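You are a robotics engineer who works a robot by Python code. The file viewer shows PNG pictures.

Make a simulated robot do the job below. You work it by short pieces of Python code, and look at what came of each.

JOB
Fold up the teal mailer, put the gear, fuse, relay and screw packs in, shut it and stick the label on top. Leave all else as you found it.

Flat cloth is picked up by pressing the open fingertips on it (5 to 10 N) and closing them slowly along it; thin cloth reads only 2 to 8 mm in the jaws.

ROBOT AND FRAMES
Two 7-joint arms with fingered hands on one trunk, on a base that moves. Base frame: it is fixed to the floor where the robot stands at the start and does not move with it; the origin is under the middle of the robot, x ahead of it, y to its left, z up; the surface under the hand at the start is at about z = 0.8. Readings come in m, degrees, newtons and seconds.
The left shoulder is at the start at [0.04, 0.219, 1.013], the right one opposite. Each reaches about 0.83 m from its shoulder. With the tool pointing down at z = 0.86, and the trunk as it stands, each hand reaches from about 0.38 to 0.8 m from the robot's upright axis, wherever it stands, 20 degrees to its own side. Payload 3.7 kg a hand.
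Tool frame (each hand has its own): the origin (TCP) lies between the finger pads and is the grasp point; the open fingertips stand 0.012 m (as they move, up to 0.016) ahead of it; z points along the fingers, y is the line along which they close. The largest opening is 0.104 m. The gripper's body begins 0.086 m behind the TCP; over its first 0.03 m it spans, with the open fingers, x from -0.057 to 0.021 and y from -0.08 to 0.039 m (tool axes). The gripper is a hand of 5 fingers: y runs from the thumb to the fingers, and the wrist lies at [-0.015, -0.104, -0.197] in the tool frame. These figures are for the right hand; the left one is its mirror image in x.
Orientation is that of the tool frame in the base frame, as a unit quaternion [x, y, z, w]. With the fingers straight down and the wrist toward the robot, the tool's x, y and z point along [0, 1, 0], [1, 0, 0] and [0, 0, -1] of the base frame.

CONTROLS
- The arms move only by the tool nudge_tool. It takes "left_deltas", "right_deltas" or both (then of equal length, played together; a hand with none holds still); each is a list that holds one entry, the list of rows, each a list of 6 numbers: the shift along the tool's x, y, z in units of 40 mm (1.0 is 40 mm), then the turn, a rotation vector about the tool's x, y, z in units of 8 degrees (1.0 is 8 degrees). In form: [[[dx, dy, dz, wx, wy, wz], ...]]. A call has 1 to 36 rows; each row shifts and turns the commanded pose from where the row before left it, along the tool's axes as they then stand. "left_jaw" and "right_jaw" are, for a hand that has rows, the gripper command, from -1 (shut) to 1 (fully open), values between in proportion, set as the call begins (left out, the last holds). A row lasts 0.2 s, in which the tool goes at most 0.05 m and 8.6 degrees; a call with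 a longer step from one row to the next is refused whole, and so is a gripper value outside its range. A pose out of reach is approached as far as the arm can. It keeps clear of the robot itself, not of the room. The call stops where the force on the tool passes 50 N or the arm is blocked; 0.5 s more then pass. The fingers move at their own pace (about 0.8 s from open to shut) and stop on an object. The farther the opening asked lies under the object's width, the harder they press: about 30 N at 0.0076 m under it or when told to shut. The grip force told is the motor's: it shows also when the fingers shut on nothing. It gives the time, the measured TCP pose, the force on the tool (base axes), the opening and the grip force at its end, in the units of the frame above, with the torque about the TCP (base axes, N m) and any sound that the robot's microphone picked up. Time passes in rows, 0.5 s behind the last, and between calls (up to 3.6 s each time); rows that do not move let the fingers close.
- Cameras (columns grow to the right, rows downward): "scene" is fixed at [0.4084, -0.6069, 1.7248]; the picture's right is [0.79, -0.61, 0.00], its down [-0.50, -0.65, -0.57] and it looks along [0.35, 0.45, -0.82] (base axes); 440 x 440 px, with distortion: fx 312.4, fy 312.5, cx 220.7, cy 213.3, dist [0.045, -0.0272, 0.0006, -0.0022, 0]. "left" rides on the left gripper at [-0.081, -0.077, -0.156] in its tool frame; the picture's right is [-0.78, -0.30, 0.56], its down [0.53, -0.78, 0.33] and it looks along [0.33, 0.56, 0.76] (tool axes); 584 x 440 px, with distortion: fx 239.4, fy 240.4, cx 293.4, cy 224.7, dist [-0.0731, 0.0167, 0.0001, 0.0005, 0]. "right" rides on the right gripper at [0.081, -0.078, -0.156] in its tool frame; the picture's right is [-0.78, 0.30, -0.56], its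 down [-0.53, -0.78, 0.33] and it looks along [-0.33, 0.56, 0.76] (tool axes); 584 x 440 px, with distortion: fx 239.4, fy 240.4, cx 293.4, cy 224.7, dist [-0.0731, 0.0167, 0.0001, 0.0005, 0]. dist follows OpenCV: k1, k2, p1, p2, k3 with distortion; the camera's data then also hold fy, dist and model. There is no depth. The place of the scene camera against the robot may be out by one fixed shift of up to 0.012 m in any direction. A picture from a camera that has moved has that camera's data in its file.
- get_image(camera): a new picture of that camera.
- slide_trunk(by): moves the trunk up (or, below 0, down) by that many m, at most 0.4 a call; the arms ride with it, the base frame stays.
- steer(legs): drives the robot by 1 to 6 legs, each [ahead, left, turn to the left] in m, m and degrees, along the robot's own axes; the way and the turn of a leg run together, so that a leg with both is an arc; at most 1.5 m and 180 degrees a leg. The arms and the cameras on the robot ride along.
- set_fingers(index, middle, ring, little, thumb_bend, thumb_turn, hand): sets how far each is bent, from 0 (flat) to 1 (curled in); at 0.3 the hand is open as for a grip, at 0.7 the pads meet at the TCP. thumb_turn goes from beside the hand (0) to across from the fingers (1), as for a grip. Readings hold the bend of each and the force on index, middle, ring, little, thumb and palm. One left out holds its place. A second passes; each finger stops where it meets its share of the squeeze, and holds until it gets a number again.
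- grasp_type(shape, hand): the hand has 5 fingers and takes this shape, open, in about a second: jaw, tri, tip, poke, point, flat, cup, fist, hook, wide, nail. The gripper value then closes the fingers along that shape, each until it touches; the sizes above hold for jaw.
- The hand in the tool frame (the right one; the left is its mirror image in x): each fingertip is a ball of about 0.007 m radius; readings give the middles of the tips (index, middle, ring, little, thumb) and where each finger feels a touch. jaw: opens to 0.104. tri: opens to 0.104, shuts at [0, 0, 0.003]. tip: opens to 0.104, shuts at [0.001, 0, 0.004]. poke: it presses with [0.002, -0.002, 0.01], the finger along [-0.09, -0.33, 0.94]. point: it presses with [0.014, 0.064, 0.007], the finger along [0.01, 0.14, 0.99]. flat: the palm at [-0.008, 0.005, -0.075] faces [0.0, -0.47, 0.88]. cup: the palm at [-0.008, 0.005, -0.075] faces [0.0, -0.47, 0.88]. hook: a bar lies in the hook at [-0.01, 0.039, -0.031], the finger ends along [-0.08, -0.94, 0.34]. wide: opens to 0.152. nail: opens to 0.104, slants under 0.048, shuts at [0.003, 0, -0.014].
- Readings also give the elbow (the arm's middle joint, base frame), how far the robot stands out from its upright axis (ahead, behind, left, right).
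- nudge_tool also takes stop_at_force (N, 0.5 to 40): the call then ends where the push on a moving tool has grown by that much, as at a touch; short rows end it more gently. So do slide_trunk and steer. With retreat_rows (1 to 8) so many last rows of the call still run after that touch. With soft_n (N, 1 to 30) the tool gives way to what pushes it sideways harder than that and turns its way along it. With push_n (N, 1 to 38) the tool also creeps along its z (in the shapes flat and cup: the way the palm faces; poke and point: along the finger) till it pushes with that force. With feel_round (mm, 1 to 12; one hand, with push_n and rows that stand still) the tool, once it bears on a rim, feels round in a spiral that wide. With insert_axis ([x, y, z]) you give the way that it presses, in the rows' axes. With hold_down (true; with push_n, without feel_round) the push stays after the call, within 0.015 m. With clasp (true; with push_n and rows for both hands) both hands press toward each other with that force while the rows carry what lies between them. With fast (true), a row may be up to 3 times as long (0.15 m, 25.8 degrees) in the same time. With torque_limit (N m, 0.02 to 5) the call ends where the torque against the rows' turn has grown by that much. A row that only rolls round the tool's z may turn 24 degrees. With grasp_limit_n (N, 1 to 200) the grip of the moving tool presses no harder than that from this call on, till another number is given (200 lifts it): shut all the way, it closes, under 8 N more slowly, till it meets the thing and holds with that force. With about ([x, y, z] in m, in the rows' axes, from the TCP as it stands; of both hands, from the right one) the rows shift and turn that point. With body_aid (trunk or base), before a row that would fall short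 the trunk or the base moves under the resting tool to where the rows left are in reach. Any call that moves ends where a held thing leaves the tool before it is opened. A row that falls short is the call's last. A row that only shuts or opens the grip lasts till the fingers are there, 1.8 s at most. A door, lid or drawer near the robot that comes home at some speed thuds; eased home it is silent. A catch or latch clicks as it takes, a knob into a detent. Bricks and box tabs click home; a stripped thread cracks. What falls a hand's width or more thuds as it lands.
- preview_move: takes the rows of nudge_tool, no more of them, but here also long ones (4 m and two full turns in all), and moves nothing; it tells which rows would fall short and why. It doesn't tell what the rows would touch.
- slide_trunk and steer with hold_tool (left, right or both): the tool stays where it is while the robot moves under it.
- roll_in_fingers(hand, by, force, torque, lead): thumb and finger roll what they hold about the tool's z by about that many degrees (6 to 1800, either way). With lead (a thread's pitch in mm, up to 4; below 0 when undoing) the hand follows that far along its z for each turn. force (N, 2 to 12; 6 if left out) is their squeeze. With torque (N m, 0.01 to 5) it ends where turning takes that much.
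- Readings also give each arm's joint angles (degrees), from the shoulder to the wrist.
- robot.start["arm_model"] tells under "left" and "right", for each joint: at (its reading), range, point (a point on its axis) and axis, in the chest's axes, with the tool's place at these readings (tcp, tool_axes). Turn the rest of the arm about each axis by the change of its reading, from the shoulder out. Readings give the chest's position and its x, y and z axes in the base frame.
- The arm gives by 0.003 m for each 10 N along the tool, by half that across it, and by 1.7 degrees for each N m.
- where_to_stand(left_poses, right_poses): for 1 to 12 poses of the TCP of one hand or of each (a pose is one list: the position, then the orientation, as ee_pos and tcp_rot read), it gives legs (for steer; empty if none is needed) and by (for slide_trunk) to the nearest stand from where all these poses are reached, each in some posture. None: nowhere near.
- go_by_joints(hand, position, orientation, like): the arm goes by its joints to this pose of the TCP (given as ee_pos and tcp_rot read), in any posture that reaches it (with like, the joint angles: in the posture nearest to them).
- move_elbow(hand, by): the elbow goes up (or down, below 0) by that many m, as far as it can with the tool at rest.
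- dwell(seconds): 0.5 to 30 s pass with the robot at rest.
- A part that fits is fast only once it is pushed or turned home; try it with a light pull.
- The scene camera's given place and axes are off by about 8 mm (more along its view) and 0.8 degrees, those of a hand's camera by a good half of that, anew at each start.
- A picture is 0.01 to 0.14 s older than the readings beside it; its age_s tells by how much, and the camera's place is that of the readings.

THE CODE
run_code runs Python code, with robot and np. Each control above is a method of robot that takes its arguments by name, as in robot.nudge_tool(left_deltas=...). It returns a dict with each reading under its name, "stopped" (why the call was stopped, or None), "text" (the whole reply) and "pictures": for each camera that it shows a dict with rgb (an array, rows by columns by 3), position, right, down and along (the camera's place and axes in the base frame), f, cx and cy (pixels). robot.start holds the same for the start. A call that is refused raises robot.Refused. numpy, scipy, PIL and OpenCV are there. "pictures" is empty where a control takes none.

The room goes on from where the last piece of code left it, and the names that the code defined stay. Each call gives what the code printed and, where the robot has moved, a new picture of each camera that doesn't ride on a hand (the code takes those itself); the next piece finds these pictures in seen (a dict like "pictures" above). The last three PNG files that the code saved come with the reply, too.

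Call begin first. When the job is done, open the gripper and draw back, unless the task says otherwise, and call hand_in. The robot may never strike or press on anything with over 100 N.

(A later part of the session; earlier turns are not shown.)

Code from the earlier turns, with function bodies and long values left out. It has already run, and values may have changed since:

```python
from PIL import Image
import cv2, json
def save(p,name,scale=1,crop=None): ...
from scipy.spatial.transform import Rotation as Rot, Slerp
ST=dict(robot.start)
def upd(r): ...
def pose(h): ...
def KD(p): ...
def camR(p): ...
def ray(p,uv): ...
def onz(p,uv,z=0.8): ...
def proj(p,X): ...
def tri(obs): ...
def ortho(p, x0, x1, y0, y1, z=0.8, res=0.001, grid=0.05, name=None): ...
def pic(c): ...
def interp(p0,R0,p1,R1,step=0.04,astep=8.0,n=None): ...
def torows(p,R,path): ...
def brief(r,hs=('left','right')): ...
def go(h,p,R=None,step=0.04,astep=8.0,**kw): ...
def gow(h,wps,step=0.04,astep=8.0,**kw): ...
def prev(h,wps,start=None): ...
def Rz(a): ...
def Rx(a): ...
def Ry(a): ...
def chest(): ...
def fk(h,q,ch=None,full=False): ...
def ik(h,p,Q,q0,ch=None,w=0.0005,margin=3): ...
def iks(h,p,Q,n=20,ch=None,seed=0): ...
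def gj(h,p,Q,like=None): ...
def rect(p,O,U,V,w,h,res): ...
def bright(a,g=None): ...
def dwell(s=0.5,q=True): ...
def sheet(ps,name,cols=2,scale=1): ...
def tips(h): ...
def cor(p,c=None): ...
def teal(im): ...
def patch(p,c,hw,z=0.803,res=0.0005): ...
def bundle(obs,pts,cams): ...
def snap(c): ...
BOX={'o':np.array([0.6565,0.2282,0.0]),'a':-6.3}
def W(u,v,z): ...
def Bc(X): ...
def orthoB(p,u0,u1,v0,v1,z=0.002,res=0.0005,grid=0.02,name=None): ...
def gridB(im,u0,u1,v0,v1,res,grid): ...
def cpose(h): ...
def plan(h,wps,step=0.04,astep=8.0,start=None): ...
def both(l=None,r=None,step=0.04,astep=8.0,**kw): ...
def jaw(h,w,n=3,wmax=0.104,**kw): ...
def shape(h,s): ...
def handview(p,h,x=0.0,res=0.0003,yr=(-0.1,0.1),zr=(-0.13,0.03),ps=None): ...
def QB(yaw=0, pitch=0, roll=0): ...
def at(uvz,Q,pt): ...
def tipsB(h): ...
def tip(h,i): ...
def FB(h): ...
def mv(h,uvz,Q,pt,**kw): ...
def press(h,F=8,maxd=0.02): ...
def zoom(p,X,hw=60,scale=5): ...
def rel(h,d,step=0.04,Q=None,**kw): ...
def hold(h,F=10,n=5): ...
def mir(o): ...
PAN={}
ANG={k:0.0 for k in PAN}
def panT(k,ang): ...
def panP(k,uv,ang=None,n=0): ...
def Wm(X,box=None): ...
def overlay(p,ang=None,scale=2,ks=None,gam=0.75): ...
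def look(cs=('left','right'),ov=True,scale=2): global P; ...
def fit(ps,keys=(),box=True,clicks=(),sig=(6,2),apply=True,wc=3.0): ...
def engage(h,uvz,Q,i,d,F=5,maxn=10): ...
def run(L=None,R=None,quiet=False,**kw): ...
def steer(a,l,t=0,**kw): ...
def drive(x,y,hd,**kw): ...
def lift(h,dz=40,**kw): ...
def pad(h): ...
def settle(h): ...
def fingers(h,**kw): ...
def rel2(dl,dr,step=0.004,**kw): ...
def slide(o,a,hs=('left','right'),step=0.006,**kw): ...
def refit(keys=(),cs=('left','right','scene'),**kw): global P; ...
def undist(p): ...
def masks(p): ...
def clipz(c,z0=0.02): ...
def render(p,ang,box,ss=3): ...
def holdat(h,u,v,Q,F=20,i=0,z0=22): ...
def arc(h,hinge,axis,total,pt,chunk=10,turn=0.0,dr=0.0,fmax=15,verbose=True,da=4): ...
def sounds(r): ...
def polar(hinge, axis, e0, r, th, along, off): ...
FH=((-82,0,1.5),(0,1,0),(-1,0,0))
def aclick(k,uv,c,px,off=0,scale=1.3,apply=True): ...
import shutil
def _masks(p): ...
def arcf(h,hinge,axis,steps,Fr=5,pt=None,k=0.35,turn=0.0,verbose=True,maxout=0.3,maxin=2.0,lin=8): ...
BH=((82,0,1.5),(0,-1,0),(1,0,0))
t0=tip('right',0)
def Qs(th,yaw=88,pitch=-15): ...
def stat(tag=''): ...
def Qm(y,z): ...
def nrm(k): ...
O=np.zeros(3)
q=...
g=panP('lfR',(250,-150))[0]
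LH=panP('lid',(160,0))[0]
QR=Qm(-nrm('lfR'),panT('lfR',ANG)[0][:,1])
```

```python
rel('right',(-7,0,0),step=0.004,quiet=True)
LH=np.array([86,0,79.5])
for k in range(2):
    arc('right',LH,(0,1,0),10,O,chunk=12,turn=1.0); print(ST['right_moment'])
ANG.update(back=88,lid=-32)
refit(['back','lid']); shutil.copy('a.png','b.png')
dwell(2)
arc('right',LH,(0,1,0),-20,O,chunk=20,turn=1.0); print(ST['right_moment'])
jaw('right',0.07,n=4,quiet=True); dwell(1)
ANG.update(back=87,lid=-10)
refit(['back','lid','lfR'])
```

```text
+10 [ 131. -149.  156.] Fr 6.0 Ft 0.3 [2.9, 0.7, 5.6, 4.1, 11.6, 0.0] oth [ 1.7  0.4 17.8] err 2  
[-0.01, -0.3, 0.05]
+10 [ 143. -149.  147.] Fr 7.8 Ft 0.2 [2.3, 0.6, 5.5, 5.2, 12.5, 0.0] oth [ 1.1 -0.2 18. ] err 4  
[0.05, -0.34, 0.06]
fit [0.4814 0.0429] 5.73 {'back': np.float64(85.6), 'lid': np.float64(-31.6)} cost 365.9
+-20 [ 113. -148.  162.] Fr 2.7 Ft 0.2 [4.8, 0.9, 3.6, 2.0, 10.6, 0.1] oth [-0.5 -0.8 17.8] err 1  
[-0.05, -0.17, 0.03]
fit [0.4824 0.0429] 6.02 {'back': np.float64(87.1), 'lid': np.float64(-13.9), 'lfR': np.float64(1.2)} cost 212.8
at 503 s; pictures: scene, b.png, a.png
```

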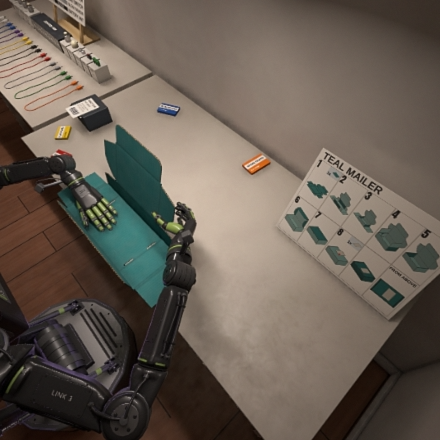

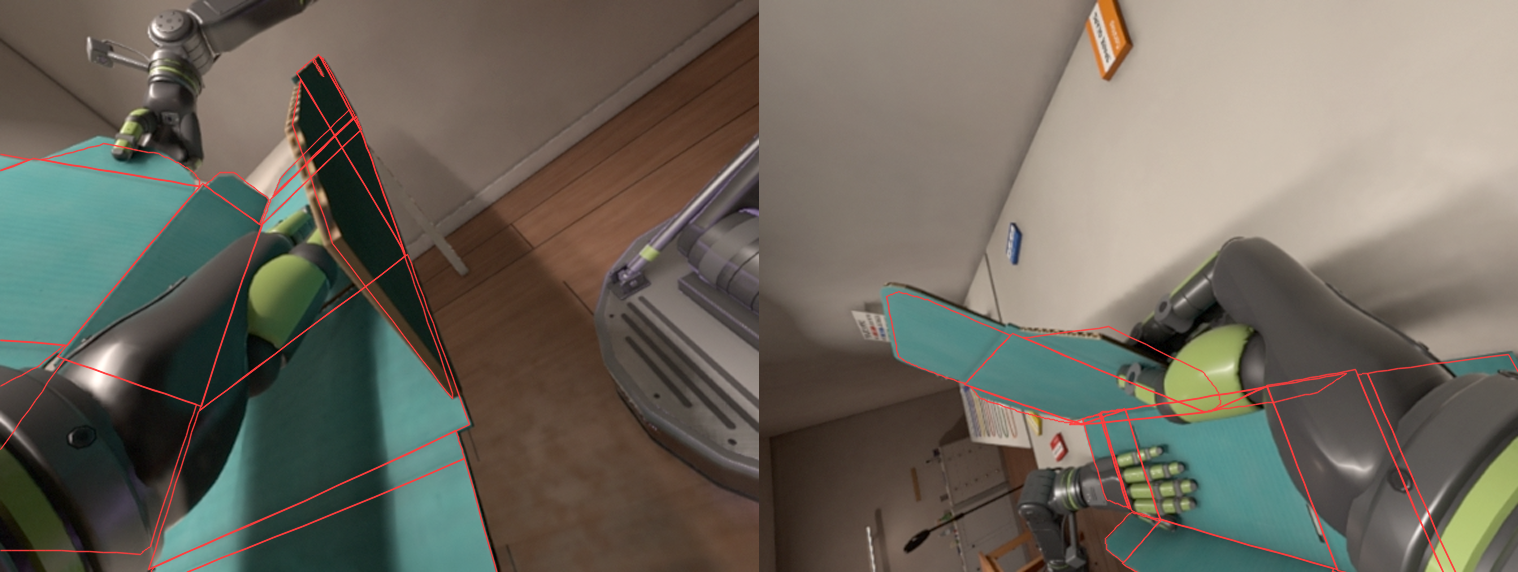

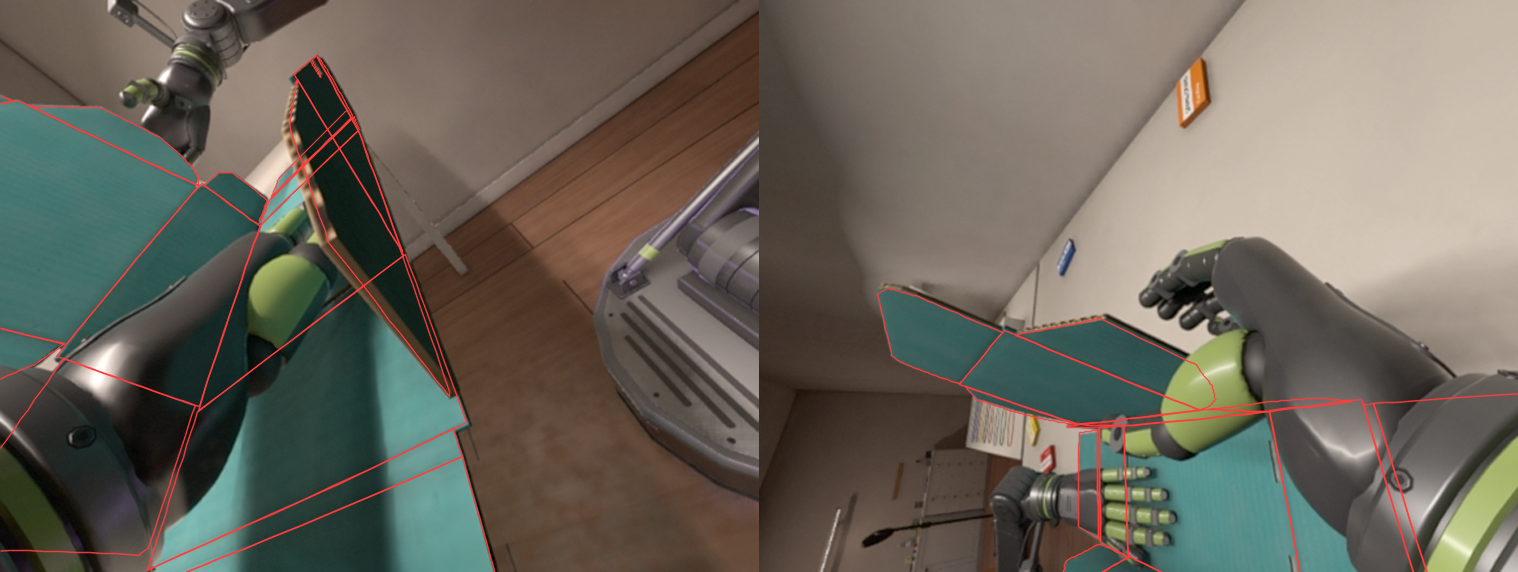

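```python
p,Q=cpose('right'); go('right',p-Q.apply([0,0,0.08]),Q,quiet=True)
MCP=np.array([[0.009,0.033,-0.074],[-0.010,0.036,-0.073],[-0.028,0.032,-0.076],[-0.045,0.024,-0.080]])
LEN=np.array([[41,23,17],[44,25,18],[42,24,17],[32,20,16]])/1000
def chain(base,tipp,L,sign,c=0.75):
    # planar chain bulging outward; plane holds base, tip and the tool's y axis
    d=tipp-base; D=np.linalg.norm(d); e1=d/D; e2=np.array([0,1.,0])*sign; 
    e2=np.cross(e1,[1.,0,0])*sign; e2/=np.linalg.norm(e2)
    bs=np.radians(np.arange(0,125,1.)); X=L[0]+L[1]*np.cos(bs)+L[2]*np.cos(bs*(1+c)); Y=L[1]*np.sin(bs)+L[2]*np.sin(bs*(1+c))
    i=np.argmin(abs(np.hypot(X,Y)-D)); a=np.arctan2(Y[i],X[i])
    p1=base+L[0]*(np.cos(a)*e1+np.sin(a)*e2); p2=p1+L[1]*(np.cos(a-bs[i])*e1+np.sin(a-bs[i])*e2)
    return [base,p1,p2,tipp]
def hspheres(h,tp=None):
    tp=np.array(ST[h+'_fingertips'] if tp is None else tp,float).copy(); m=np.array([1 if h=='right' else -1,1,1]); tp*=m; S=[]
    def cap(a,b,r1,r2,nm):
        n=max(2,int(np.linalg.norm(b-a)/0.007)+1)
        for t in np.linspace(0,1,n): S.append((a+(b-a)*t,r1+(r2-r1)*t,nm))
    for i,nm in enumerate(('index','middle','ring','little')):
        c=chain(MCP[i],tp[i],LEN[i],1); cap(c[0],c[1],.009,.008,nm+'1');cap(c[1],c[2],.008,.0075,nm+'2');cap(c[2],c[3],.0075,.007,nm+'3')
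        cap(MCP[i]+[0,-0.005,-0.006],np.array([-0.014+(MCP[i][0]+0.018)*0.55,-0.045,-0.115]),.013,.017,'palm')
    c=chain(np.array([0.004,-0.024,-0.093]),tp[4],np.array([.044,.032,.024]),-1,c=1.0); cap(c[0],c[1],.016,.012,'thumb1');cap(c[1],c[2],.009,.009,'thumb2');cap(c[2],c[3],.008,.007,'thumb3')
    cap(np.array([-0.015,-0.058,-0.128]),np.array([-0.015,-0.080,-0.16]),.033,.040,'flange'); S.append((np.array([-0.015,-0.104,-0.197]),.05,'wrist'))
    cap(np.array([0.02,-0.085,-0.165]),np.array([0.085,-0.085,-0.165]),.01,.01,'stalk'); S.append((np.array([0.085,-0.085,-0.165]),.021,'cam'))
    return np.array([s[0] for s in S])*m,np.array([s[1] for s in S]),[s[2] for s in S]
def drawhand(im,p,h,ps=None,scale=2):
    C,Rr,_=hspheres(h); a,Q=ps or pose(h); X=a+Q.apply(C); uv=proj(p,X); dd=(X-p['position'])@camR(p)[:,2]
    for x,r_,z in zip(uv,Rr,dd):
        if x[0]>-500: cv2.circle(im,(int(x[0]*scale),int(x[1]*scale)),int(r_/z*p['f']*scale),(255,255,0),1)
    return im
def polydist(k,X,ang):
    R,t=panT(k,ang); Y=(X-t)@R; Y[:,2]-=1.5; poly=np.array(PAN[k][3],np.float32)
    sd=np.array([cv2.pointPolygonTest(poly,(float(a),float(b)),True) for a,b in Y[:,:2]])
    return np.hypot(np.maximum(-sd,0),np.maximum(abs(Y[:,2])-1.5,0))
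def clear(h,ps,ang=None,tp=None,thr=6,other=None,pr=True):
    C,Rr,nm=hspheres(h,tp); a,Q=ps; Xw=a+Q.apply(C); X=(Rz(-BOX['a']).apply(Xw-BOX['o'])-[0,0,0.801])*1000; out={}
    for k in PAN:
        dd=polydist(k,X.copy(),ang or ANG)-Rr*1000
        for i in np.where(dd<thr)[0]: out[(nm[i],k)]=min(out.get((nm[i],k),99),round(float(dd[i])))
    ont=Xw[:,0]>0.4293-0.0838*Xw[:,1]; dd=np.where(ont,X[:,2],np.hypot(np.maximum(X[:,2],0),(0.4293-0.0838*Xw[:,1]-Xw[:,0])*1000))-Rr*1000
    for i in np.where(dd<thr)[0]: out[(nm[i],'table')]=min(out.get((nm[i],'table'),99),round(float(dd[i])))
    if other is not None:
        o='left' if h=='right' else 'right'; C2,R2,n2=hspheres(o,other[2] if len(other)>2 else None); X2=other[0]+other[1].apply(C2)
        D=(np.linalg.norm(Xw[:,None]-X2[None],axis=2)-Rr[:,None]-R2[None])*1000; i,j=np.unravel_index(D.argmin(),D.shape)
        if D[i,j]<25: out[(nm[i],'oth_'+n2[j])]=round(float(D[i,j]))
    s=' '.join('%s/%s:%d'%(a,b,v) for (a,b),v in out.items())
    if pr: print('  clr',h[0],s)
    return out
lift('left',30); lift('left',110)
both(at((-20,60,150),QB(-70,0),tip('left',1)),at((-30,-150,130),QB(0),O),quiet=True)
shape('left','poke'); shape('right','nail'); jaw('right',0.045,n=5,quiet=True,grasp_limit_n=200); settle('left')
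p=snap('left'); Image.fromarray(drawhand(drawhand(overlay(p),p,'right'),p,'left')).save('a.png')
p=snap('right'); Image.fromarray(drawhand(overlay(p),p,'left')).save('b.png')
```

```text
at 514 s; pictures: scene, a.png, b.png
```

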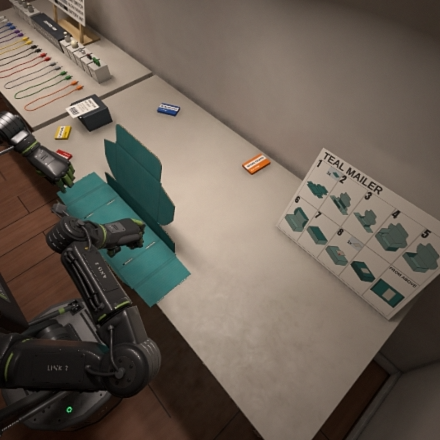

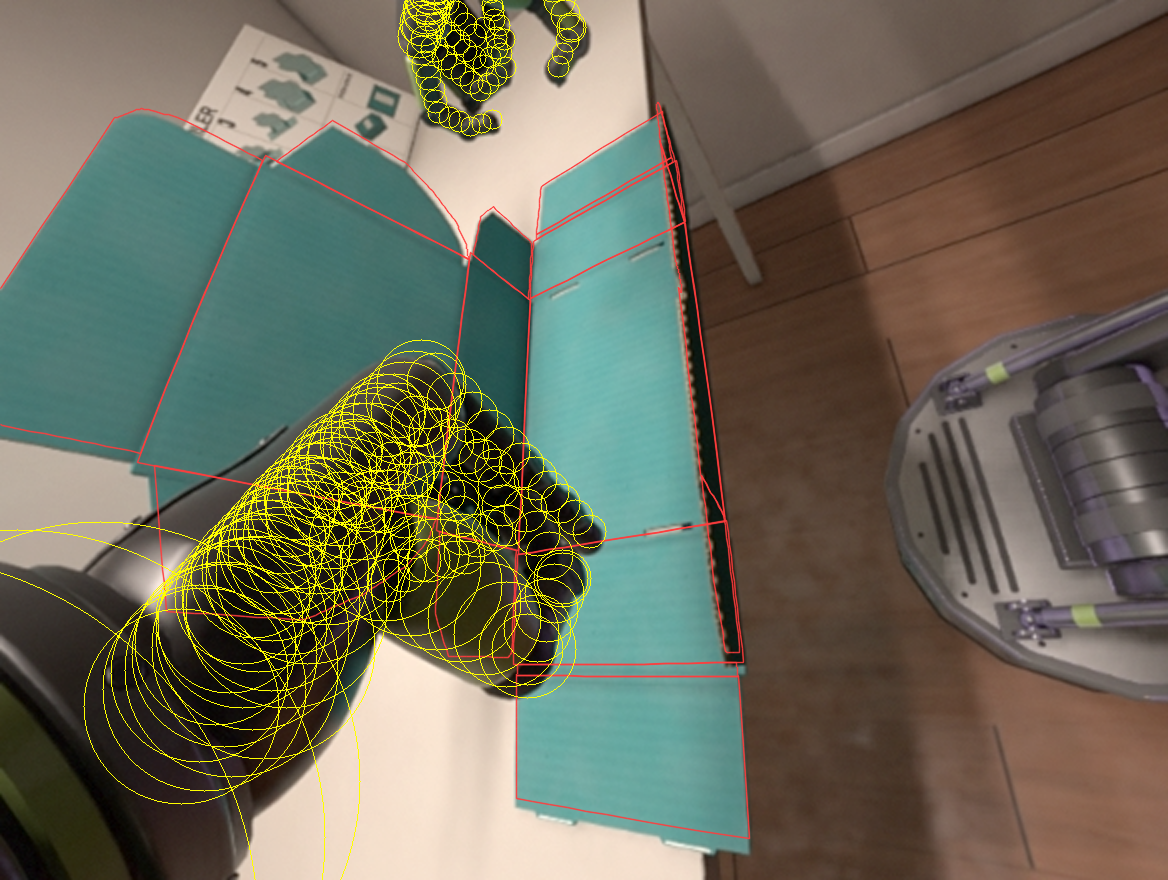

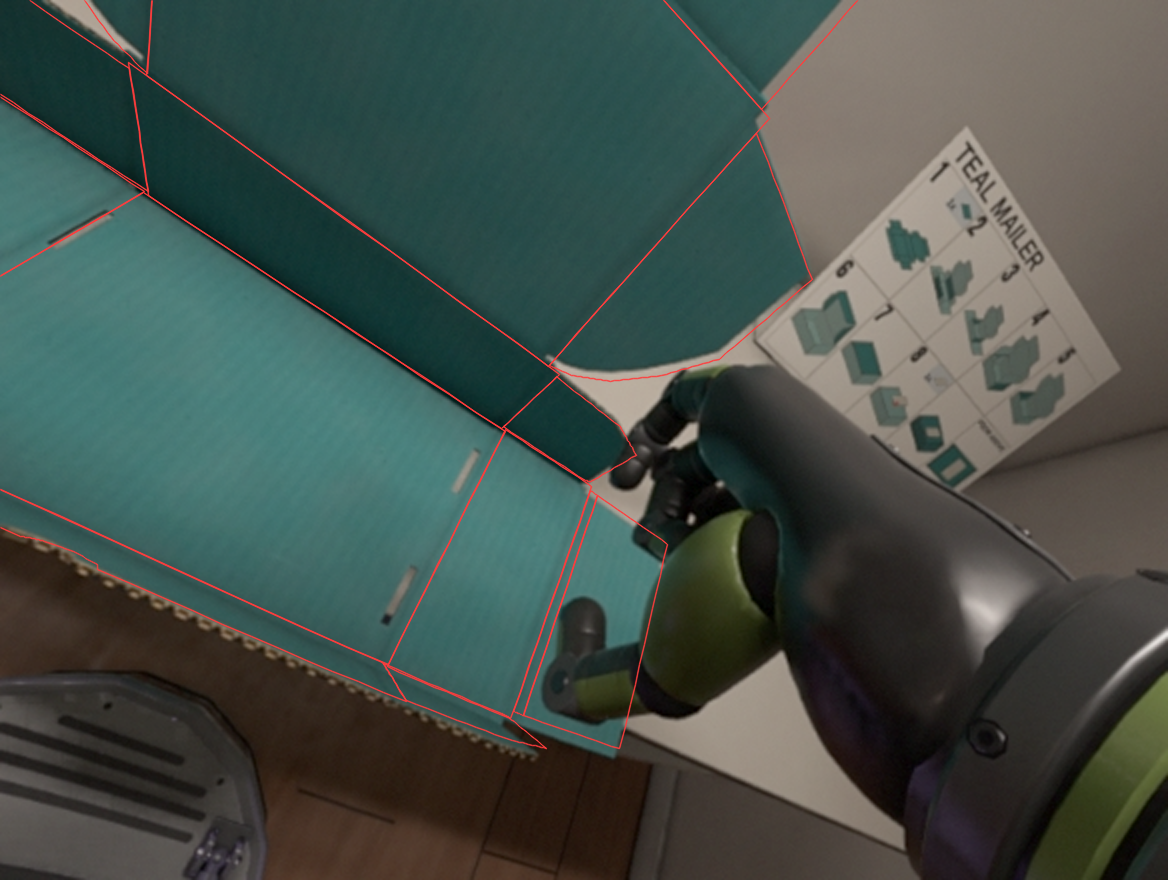

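```python
drive(-0.07,0.0,5.5)
QL=QB(-72); t4=tip('right',4); l0=tip('left',0)
both(at((18,45,120),QL,l0),at((-125,-65,110),QB(0,-8),t4))
refit(['front','back','lid'])
pl=at((18,45,10),QL,l0)
clear('left',pl,{**ANG,'front':124});
clear('right',at(polar(*FH,69,124,(0,-65,0),9),QB(0,8),t4),{**ANG,'front':124},other=pl);
```

```text
base [-0.0692, -0.0017, 5.5] None
t=517.9 stop=None
  l p=[0.4961 0.0923 0.9238] F=[1.1, -0.5, 0.9] w=0.0000 ff=[0.0, 0.0, 0.1, 0.0, 0.0, 0.0]
  r p=[ 0.3959 -0.0317  0.9   ] F=[-0.2, -0.2, 0.7] w=0.0456 ff=[0.1, 0.0, 0.1, 0.0, 0.0, 0.0]
  err left [-0.0015 -0.0002 -0.    ] 0.3 [ 83.  18. -53.  67.  85. -86. -26.]
  err right [-0.0004  0.0006  0.    ] 0.2 [ 93.  34. -79. 124.  54. -97.  84.]
fit [0.4797 0.0487] 5.49 {'front': np.float64(81.6), 'back': np.float64(83.0), 'lid': np.float64(-8.8)} cost 250.3
  clr l index3/base:0 index3/table:3
  clr r thumb3/front:1
at 518 s; pictures: scene, a.png
```

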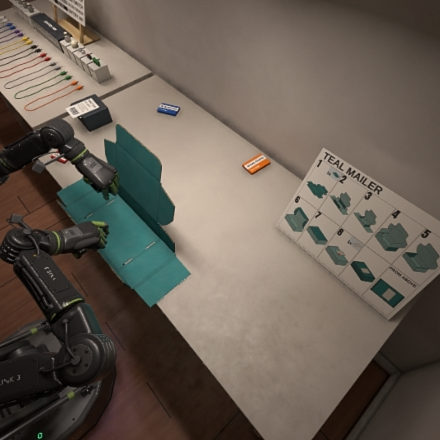

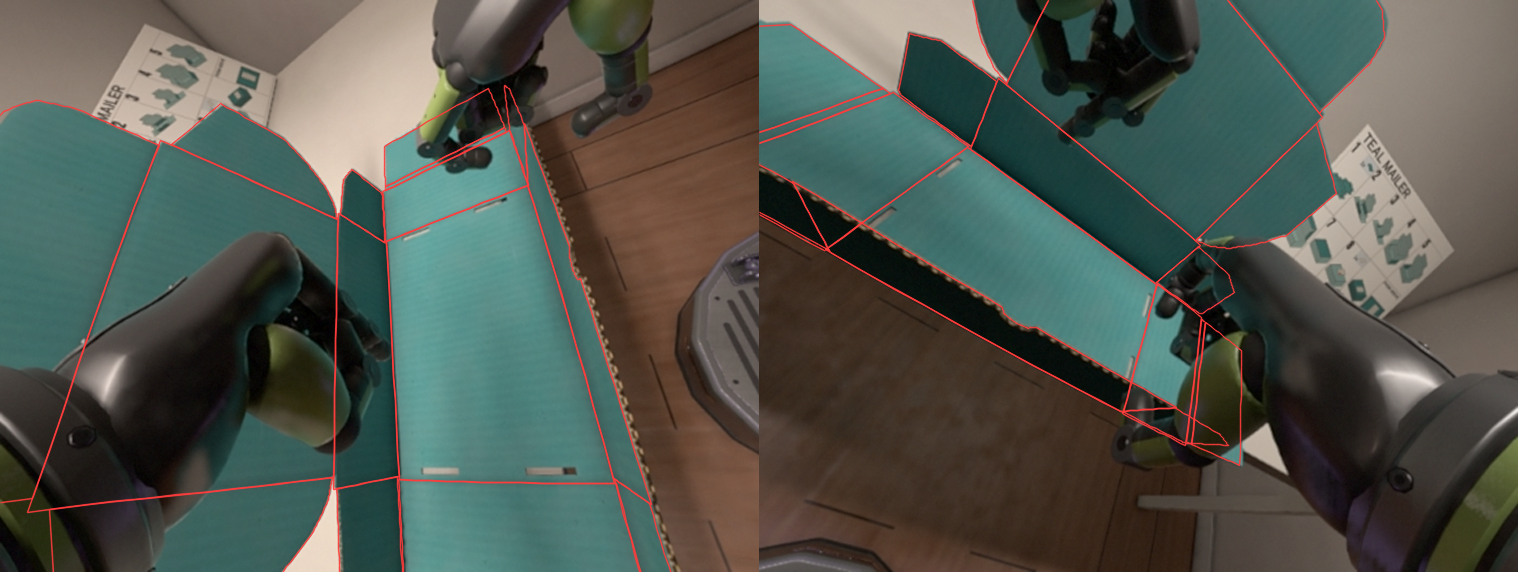

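```python
holdat('left',18,45,QL,16,z0=40)
mv('right',polar(*FH,69,70,(0,-65,0),9)+[-5,0,0],QB(0,-8),t4,step=0.015,quiet=True)
mv('right',polar(*FH,69,74,(0,-65,0),9),QB(0,-8),t4,step=0.015,quiet=True)
arc('right',FH[0],FH[1],53,t4,chunk=27,turn=0.3); dwell(3)
ANG['front']=123; refit(['front']); shutil.copy('a.png','b.png')
arc('right',FH[0],FH[1],-44,t4,chunk=60,turn=0.3); dwell(6)
ANG['front']=92; refit(['front'])
```

```text
press left True [0.1 0.1 0.9] [0.0, 0.0, 0.0, 0.0, 0.1, 0.0]
hold [17.4 47.4  9.2] [-0.2 -2.8 16.9]
+26 [-78. -65.  71.] Fr 0.3 Ft -1.5 [0.0, 0.0, 0.0, 0.0, 1.0, 0.1] oth [ 1.6 -4.2 12.1] err 1  
+53 [-48. -65.  62.] Fr -1.0 Ft -3.9 [0.1, 0.0, 0.0, 0.0, 3.3, 0.0] oth [ 0.8 -2.9 15.9] err 2  
fit [0.4792 0.0507] 6.09 {'front': np.float64(122.7)} cost 752.6
+-44 [-100.  -67.   69.] Fr 0.1 Ft 0.2 [0.0, 0.0, 0.0, 0.1, 0.0, 0.1] oth [-4.5  6.2 20.6] err 3  
fit [0.4888 0.0397] 5.77 {'front': np.float64(92.0)} cost 510.4
at 542 s; pictures: scene, b.png, a.png
```

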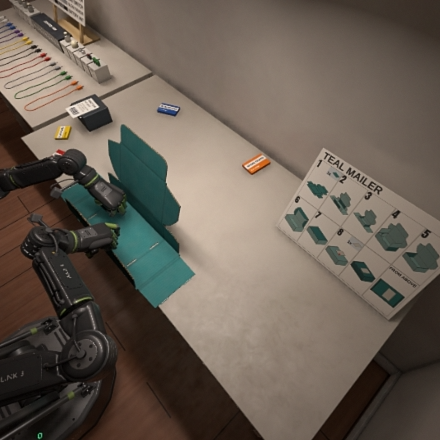

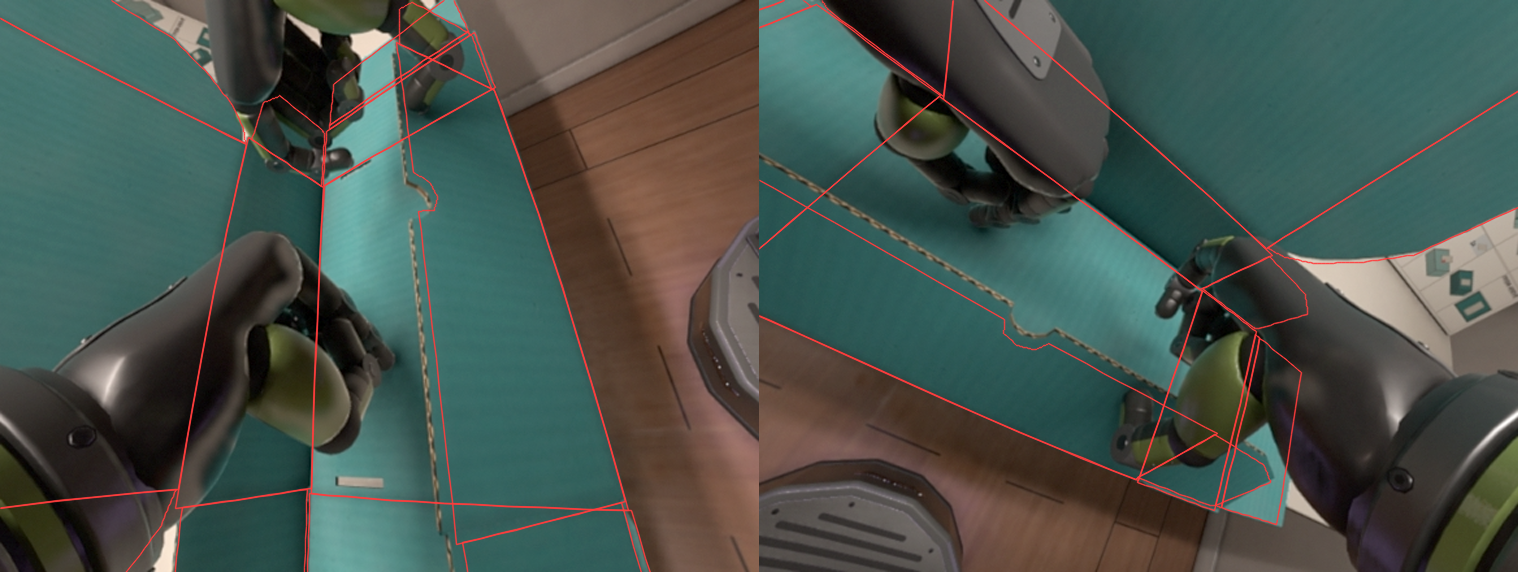

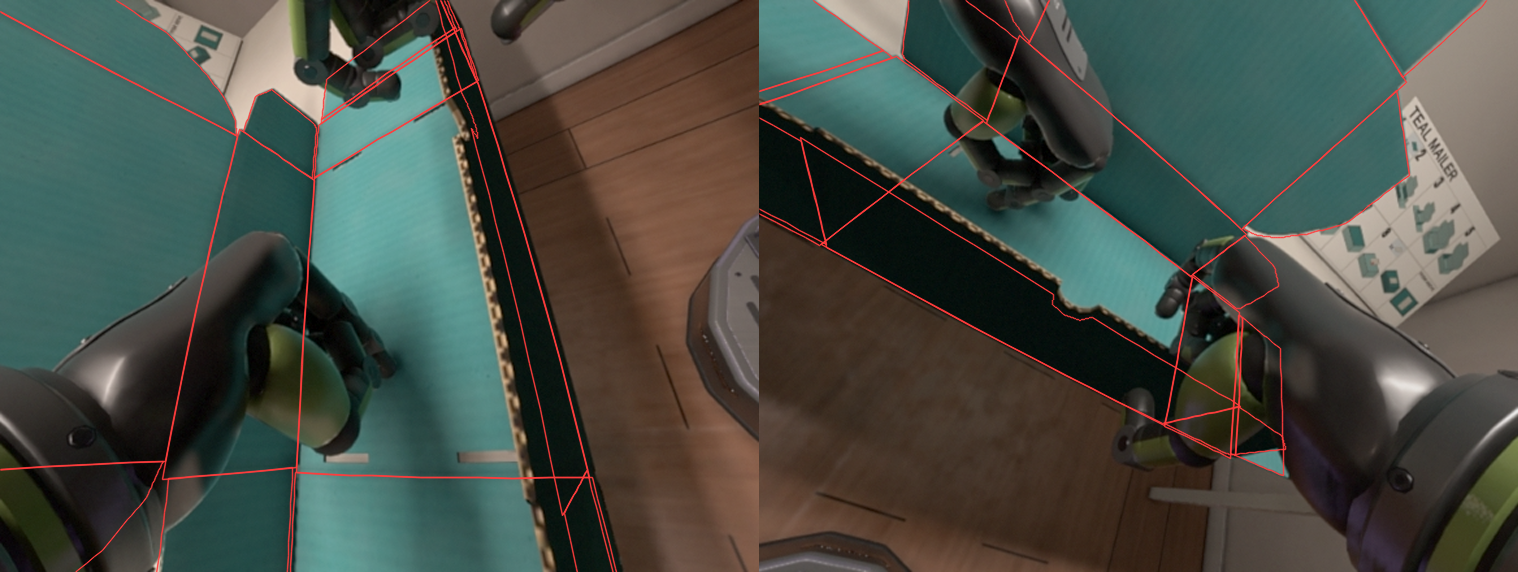

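```python
aclick('front',(-160,11),'right',(1060,283),759)
rel('right',(-10,0,60),quiet=True); lift('left',25); lift('left',120)
both(at((-10,110,150),QB(-75,0),tip('left',0)),at((0,-260,150),QB(30),O),quiet=True)
shape('left','flat'); shape('right','point'); fingers('right',index=0.0); fingers('right',thumb_bend=1.0,thumb_turn=1.0)
fingers('left',thumb_turn=0.25,thumb_bend=0.45)
drive(0.05,0.0,5.5)
l1=tip('left',1); t0=tip('right',0); print(ST['left_fingertips'])
QL=QB(-90,-12)
both(at((-12,25,120),QL,l1),at((110,-240,100),Qs(90,95),t0))
refit(['back','lid'])
pl=at((-10,22,8),QL,l1)
clear('left',pl,{**ANG,'back':125});
for th in(83,125): clear('right',at(polar(*BH,70,th,(0,-105,0),9),Qs(th,100,-12),t0),{**ANG,'back':th},other=pl);
```

```text
front 97.475116646626 res px 0.9
base [0.0466, 0.0011, 5.6] None
[[-0.0103, 0.0954, -0.0241], [0.0112, 0.1054, -0.019], [0.0316, 0.0981, -0.0242], [0.0555, 0.0746, -0.0353], [-0.0913, -0.0265, -0.0427]]
t=564.7 stop=None
  l p=[0.4546 0.1607 0.8808] F=[-0.8, -0.5, -0.3] w=0.1324 ff=[0.1, 0.1, 0.1, 0.0, 0.1, 0.1]
  r p=[ 0.6501 -0.2703  0.8541] F=[-0.2, -0.2, -0.7] w=0.0459 ff=[0.0, 0.0, 0.0, 0.0, 0.0, 0.0]
  err left [ 0.0013 -0.0002  0.0003] 0.2 [ 59.  46. -40. 106. 106. -82. -36.]
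  err right [-0.0002  0.0007  0.0027] 2.5 [  88.   30.  -60.   13.  112. -110. -101.]
fit [0.4873 0.0384] 5.39 {'back': np.float64(74.2), 'lid': np.float64(-10.7)} cost 178.2
  clr l index3/base:1 middle2/base:6 middle3/base:-2 ring3/base:2 palm/back:3 palm/lid:4 thumb1/feL:0 thumb2/feL:-9 thumb3/feL:2 palm/beL:3 palm/lfL:3 index3/table:4 middle3/table:1 ring3/table:5
  clr r index2/back:3 index3/back:1 index2/lid:3 index3/lid:2 index2/beR:5 index3/beR:5 index1/lfR:4 index2/lfR:2 index3/lfR:2
  clr r index2/back:3 index3/back:1 index2/lid:3 index3/lid:2 index2/beR:5 index3/beR:5 index1/lfR:4 index2/lfR:2 index3/lfR:2
at 565 s; pictures: scene, a.png
```

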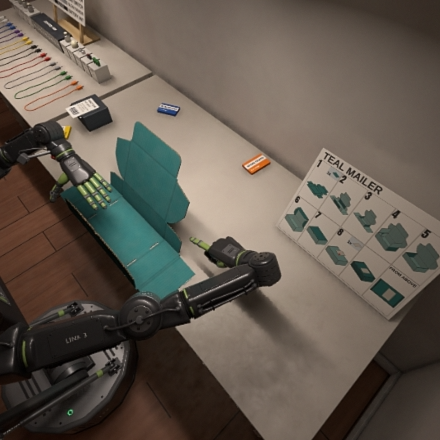

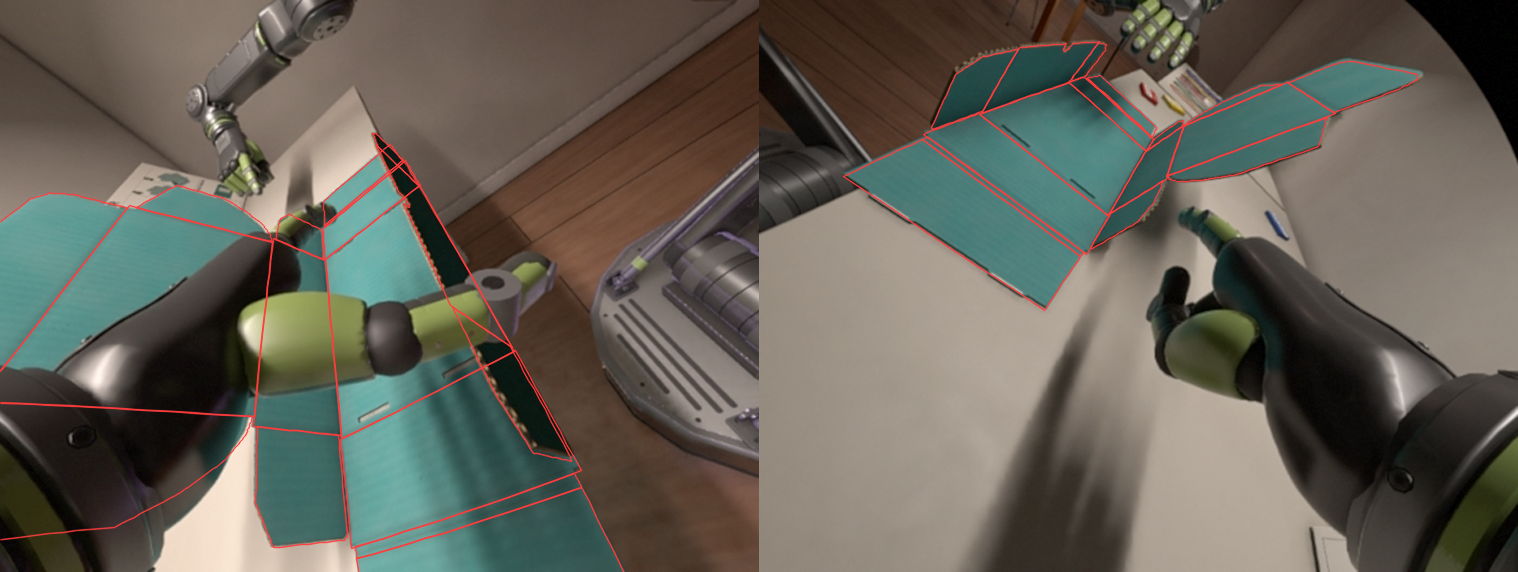

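```python
shape('left','flat'); settle('left'); l1=tip('left',1)
QL=QB(-90,-15)
pl=at((-14,28,8),QL,l1); clear('left',pl,{**ANG,'back':128}); 
mv('left',(-14,28,30),QL,l1,step=0.02,quiet=True); mv('left',(-14,28,12),QL,l1,step=0.01,quiet=True)
for k in range(14):
    rel('left',(0,0,-2.5),quiet=True)
    if FB('left')[2]>17: break
stat('hold'); print(tipsB('left'))
gow('right',[at(polar(*BH,70,72,(0,-215,0),16),Qs(90,90,-14),t0),at(polar(*BH,70,72,(0,-105,0),22),Qs(80,92,-14),t0)+(0.015,)]); stat()
clear('right',pose('right'))
mv('right',polar(*BH,70,95,(0,-105,0),9),Qs(95,98,-12),t0,step=0.008,quiet=True); stat()
ANG['back']=95; refit(['back','lid'])
```

```text
clr l index3/base:0 middle2/base:5 middle3/base:-2 ring3/base:1 little3/base:6 thumb3/front:5 palm/back:5 palm/beL:5 index3/table:3 middle3/table:1 ring3/table:4
hold L [-1.1 -0.1 18.7] [3.0, 11.5, 3.6, 0.0, 0.1, 0.1] R [-0.4 -0.1 -0.7] [0.1, 0.0, 0.0, 0.0, 0.1, 0.0]  
[[-38.   37.4   7.6]
 [-14.2  26.2   7.2]
 [  7.5  35.6   6.9]
 [ 29.6  61.9  11.1]
 [-66.8  82.6  15. ]]
t=578.5 stop=None
  r p=[ 0.6356 -0.14    0.8104] F=[0.6, -0.1, -0.7] w=0.0459 ff=[0.1, 0.0, 0.1, 0.0, 0.0, 0.0]
  err right [-0.      0.0005 -0.0019] 0.2 [ 76.  26. -56.  34. 113. -98. -78.]
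 L [ 0.2  0.1 18.9] [4.3, 12.1, 2.4, 0.0, 0.0, 0.1] R [ 0.6 -0.2 -0.7] [0.1, 0.0, 0.1, 0.0, 0.0, 0.0]  
  clr r 
 L [-0.2 -1.  18.7] [4.4, 13.3, 1.2, 0.0, 0.0, 0.0] R [ 0.8  0.1 -0.9] [0.7, 0.1, 0.1, 0.0, 0.0, 0.0]  
fit [0.486  0.0383] 5.57 {'back': np.float64(94.4), 'lid': np.float64(-9.0)} cost 245.0
at 580 s; pictures: scene, a.png
```

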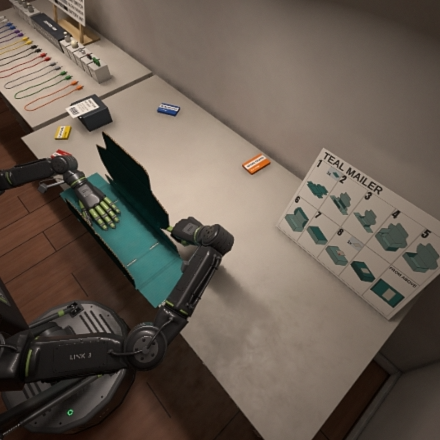

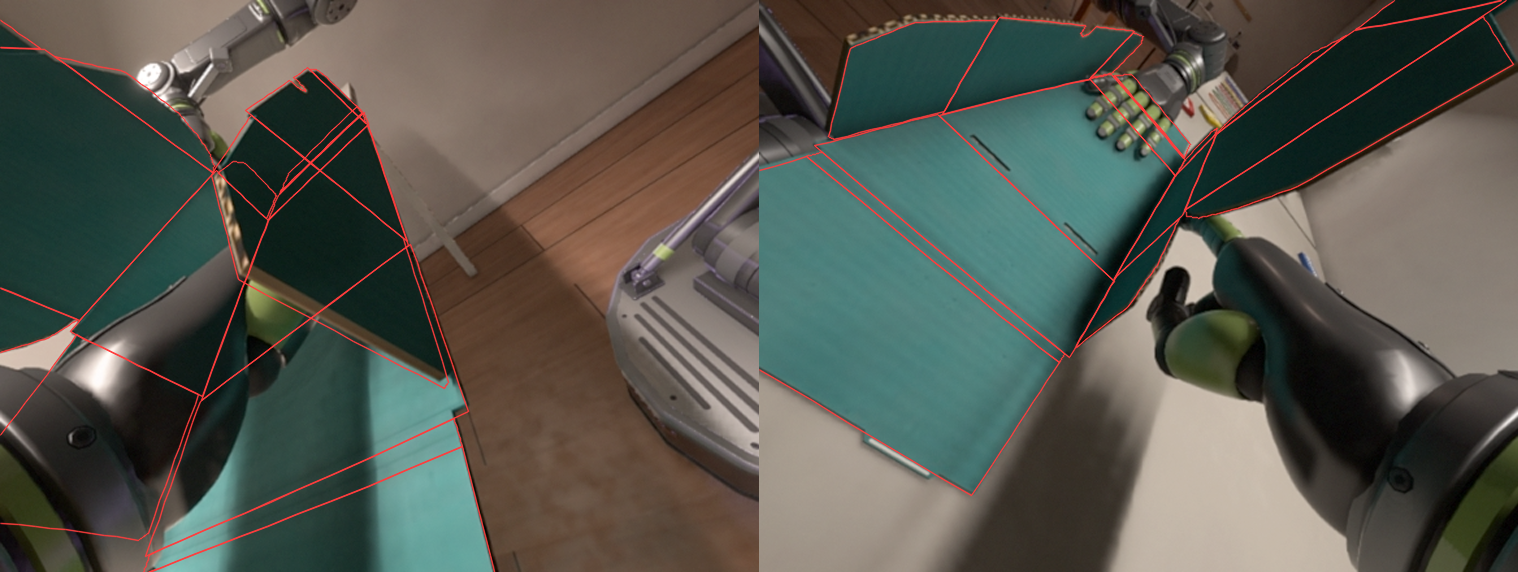

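```python
arc('right',BH[0],BH[1],34,t0,chunk=12,turn=1.0); stat()
ANG.update(back=126)
dwell(3); refit(['back','lid']); shutil.copy('a.png','b.png')
arc('right',BH[0],BH[1],-45,t0,chunk=45,turn=0.8); dwell(4)
ANG.update(back=96)
refit(['back','lid','front'])
```

```text
+11 [  72. -105.   71.] Fr -0.1 Ft -1.5 [0.7, 0.1, 0.0, 0.0, 0.1, 0.0] oth [ 0.  -0.8 18.9] err 1  
+23 [  58. -105.   68.] Fr 0.6 Ft -2.0 [1.3, 0.0, 0.1, 0.0, 0.1, 0.0] oth [-0.7 -0.  19. ] err 1  
+34 [  46. -105.   62.] Fr 0.2 Ft -2.1 [2.2, 0.0, 0.0, 0.0, 0.0, 0.0] oth [-1.2 -2.1 19.9] err 2  
 L [-1.2 -2.1 19.9] [3.9, 14.7, 0.8, 0.0, 0.0, 0.0] R [ 1.7 -0.6  1.2] [2.2, 0.0, 0.0, 0.0, 0.0, 0.0]  
fit [0.485  0.0369] 5.75 {'back': np.float64(131.7), 'lid': np.float64(-5.4)} cost 142.4
+-45 [ 100. -104.   69.] Fr 0.5 Ft 0.4 [0.1, 0.0, 0.0, 0.0, 0.0, 0.0] oth [ 0.4 -0.  18.3] err 3  
fit [0.4841 0.0383] 6.04 {'back': np.float64(99.2), 'lid': np.float64(-6.9), 'front': np.float64(98.0)} cost 185.3
at 593 s; pictures: scene, b.png, a.png
```

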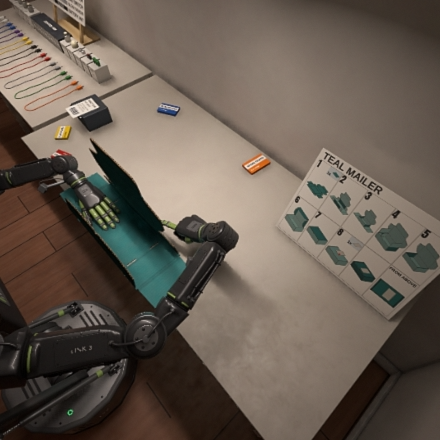

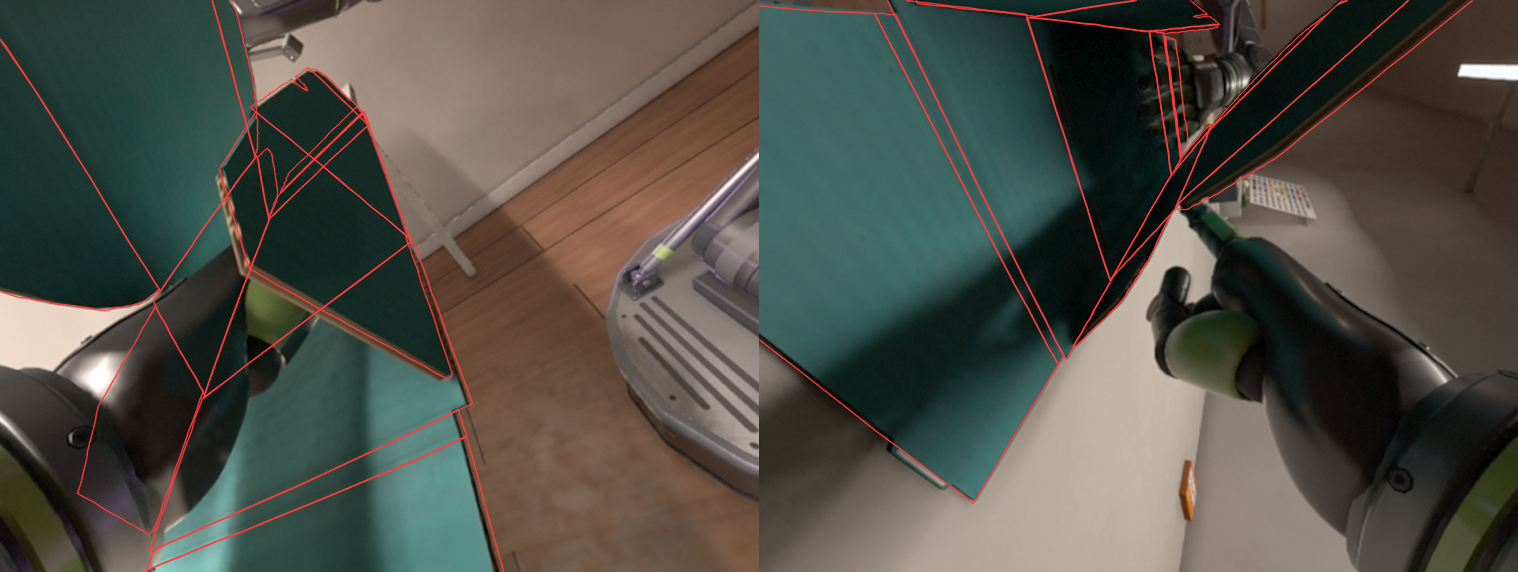

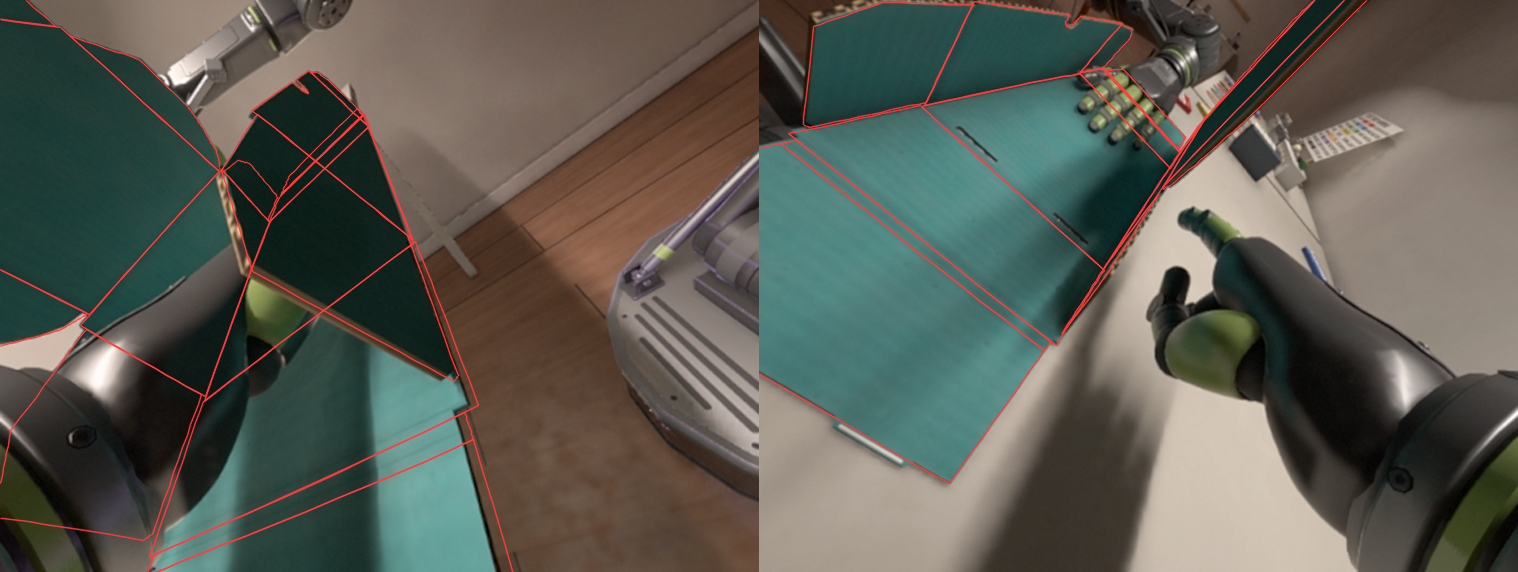

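```python
def earpt(k,phi,wall,h=18,r=62,off=9):
    s=1 if k[-1]=='L' else -1; par=PAN[k][0]; u=(82+h)*(1 if par=='back' else -1)
    return panP(k,(u,s*(123+r)),{**ANG,k:phi,par:wall},n=-off)[0]
def chk(h,X,Q,pt,ang,q=None):
    t=at(X,Q,pt); o='left' if h=='right' else 'right'
    qq,e=ik(h,*t,q if q is not None else ST[h+'_joint angles']); c=clear(h,t,ang,other=pose(o),pr=False,thr=3)
    print(np.round(X),qq.round(),round(e,4),' '.join('%s/%s:%d'%(a,b,v) for (a,b),v in c.items())); return qq
QR=QB(88,4)
for phi in(0,45,90,125): chk('right',earpt('beR',phi,93),QR,t0,{**ANG,'beR':phi,'back':93})
for phi in(0,45,90,125): chk('right',earpt('feR',phi,93),QR,t0,{**ANG,'feR':phi,'front':93,'beR':90})
```

```text
[  90. -185.   20.] [ 74.  45. -61.  65. 104. -90. -70.] 0.0 index2/beR:1 index3/beR:1
[  44. -173.   18.] [ 69.  53. -59.  81. 105. -87. -63.] 0.0 index3/beR:1
[  19. -132.   16.] [ 68.  54. -60.  91. 104. -83. -54.] 0.0 index3/beR:1
[ 25. -95.  17.] [ 69.  49. -61.  92. 101. -82. -50.] 0.0 index3/beR:1
[ -90. -185.   20.] [ 63.  77. -61. 113. 113. -76. -57.] 0.0 index2/feR:0 index3/feR:0
[ -44. -173.   18.] [ 60.  67. -53. 104. 108. -82. -55.] 0.0 index3/feR:1
[ -19. -132.   16.] [ 65.  59. -59. 101. 105. -80. -51.] 0.0 index3/feR:1
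[-25. -95.  17.] [ 65.  56. -60. 105. 102. -79. -44.] 0.0 index3/feR:1
at 593 s; pictures: none, as the robot has not moved
```

```python
def foldear(h,k,Q,pt,phis,wall=93,Qf=None,fmax=9,**kw):
    for a,b in zip(phis[:-1],phis[1:]):
        n=max(1,int(abs(b-a)/6)); path=[at(earpt(k,f,wall,**kw),Qf(f) if Qf else Q,pt) for f in np.linspace(a,b,n+1)[1:]]
        run(**{'L' if h=='left' else 'R':path},quiet=True); stat(b)
        if np.linalg.norm(FB(h))>fmax or ST['stopped']: return False
    return True
gow('right',[at((102,-190,66),QB(92,-8),t0),at((100,-185,20),QR,t0)+(0.015,),at(earpt('beR',0,93),QR,t0)+(0.005,)],quiet=True); stat()
ok=foldear('right','beR',QR,t0,[0,15,30,45,60,90,110,126])
dwell(2.5)
ANG.update(beR=122,back=93); refit(['back','beR'])
```

```text
L [-0.2 -0.5 19.5] [2.9, 15.7, 0.6, 0.0, 0.1, 0.0] R [ 0.1  0.8 -1.2] [0.1, 0.0, 0.1, 0.0, 0.0, 0.1]  
15 L [-0.5 -0.9 19.8] [2.5, 15.7, 1.2, 0.0, 0.1, 0.1] R [ 2.8  0.7 -0.6] [2.3, 0.0, 0.0, 0.1, 0.0, 0.1]  
30 L [-1.8 -0.1 19.4] [3.2, 15.6, 0.2, 0.0, 0.0, 0.1] R [ 1.  -0.7  0.1] [1.1, 0.0, 0.0, 0.0, 0.1, 0.1]  
45 L [ 0.  -0.5 19. ] [2.8, 16.2, 0.3, 0.0, 0.0, 0.1] R [ 1.1 -0.7 -0.8] [1.0, 0.0, 0.1, 0.0, 0.1, 0.0]  
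60 L [-1.4  0.3 20.1] [2.7, 15.9, 0.3, 0.1, 0.0, 0.0] R [ 0.6 -0.3 -0.3] [1.4, 0.0, 0.0, 0.1, 0.0, 0.0]  
90 L [-0.5  0.9 19.2] [3.0, 15.2, 0.8, 0.1, 0.0, 0.0] R [-0.1 -0.8  0.6] [0.8, 0.0, 0.1, 0.0, 0.0, 0.0]  
110 L [-0.9 -0.7 18.8] [2.1, 16.2, 0.4, 0.0, 0.0, 0.0] R [ 0.3 -1.1 -0.1] [0.7, 0.1, 0.1, 0.1, 0.0, 0.0]  
126 L [ 0.4 -0.  18.4] [2.4, 16.2, 0.4, 0.1, 0.0, 0.0] R [-1.  -0.4 -0.5] [1.1, 0.0, 0.0, 0.1, 0.0, 0.1]  
fit [0.484 0.038] 5.55 {'back': np.float64(91.7), 'beR': np.float64(122.0)} cost 237.3
at 608 s; pictures: scene, a.png
```

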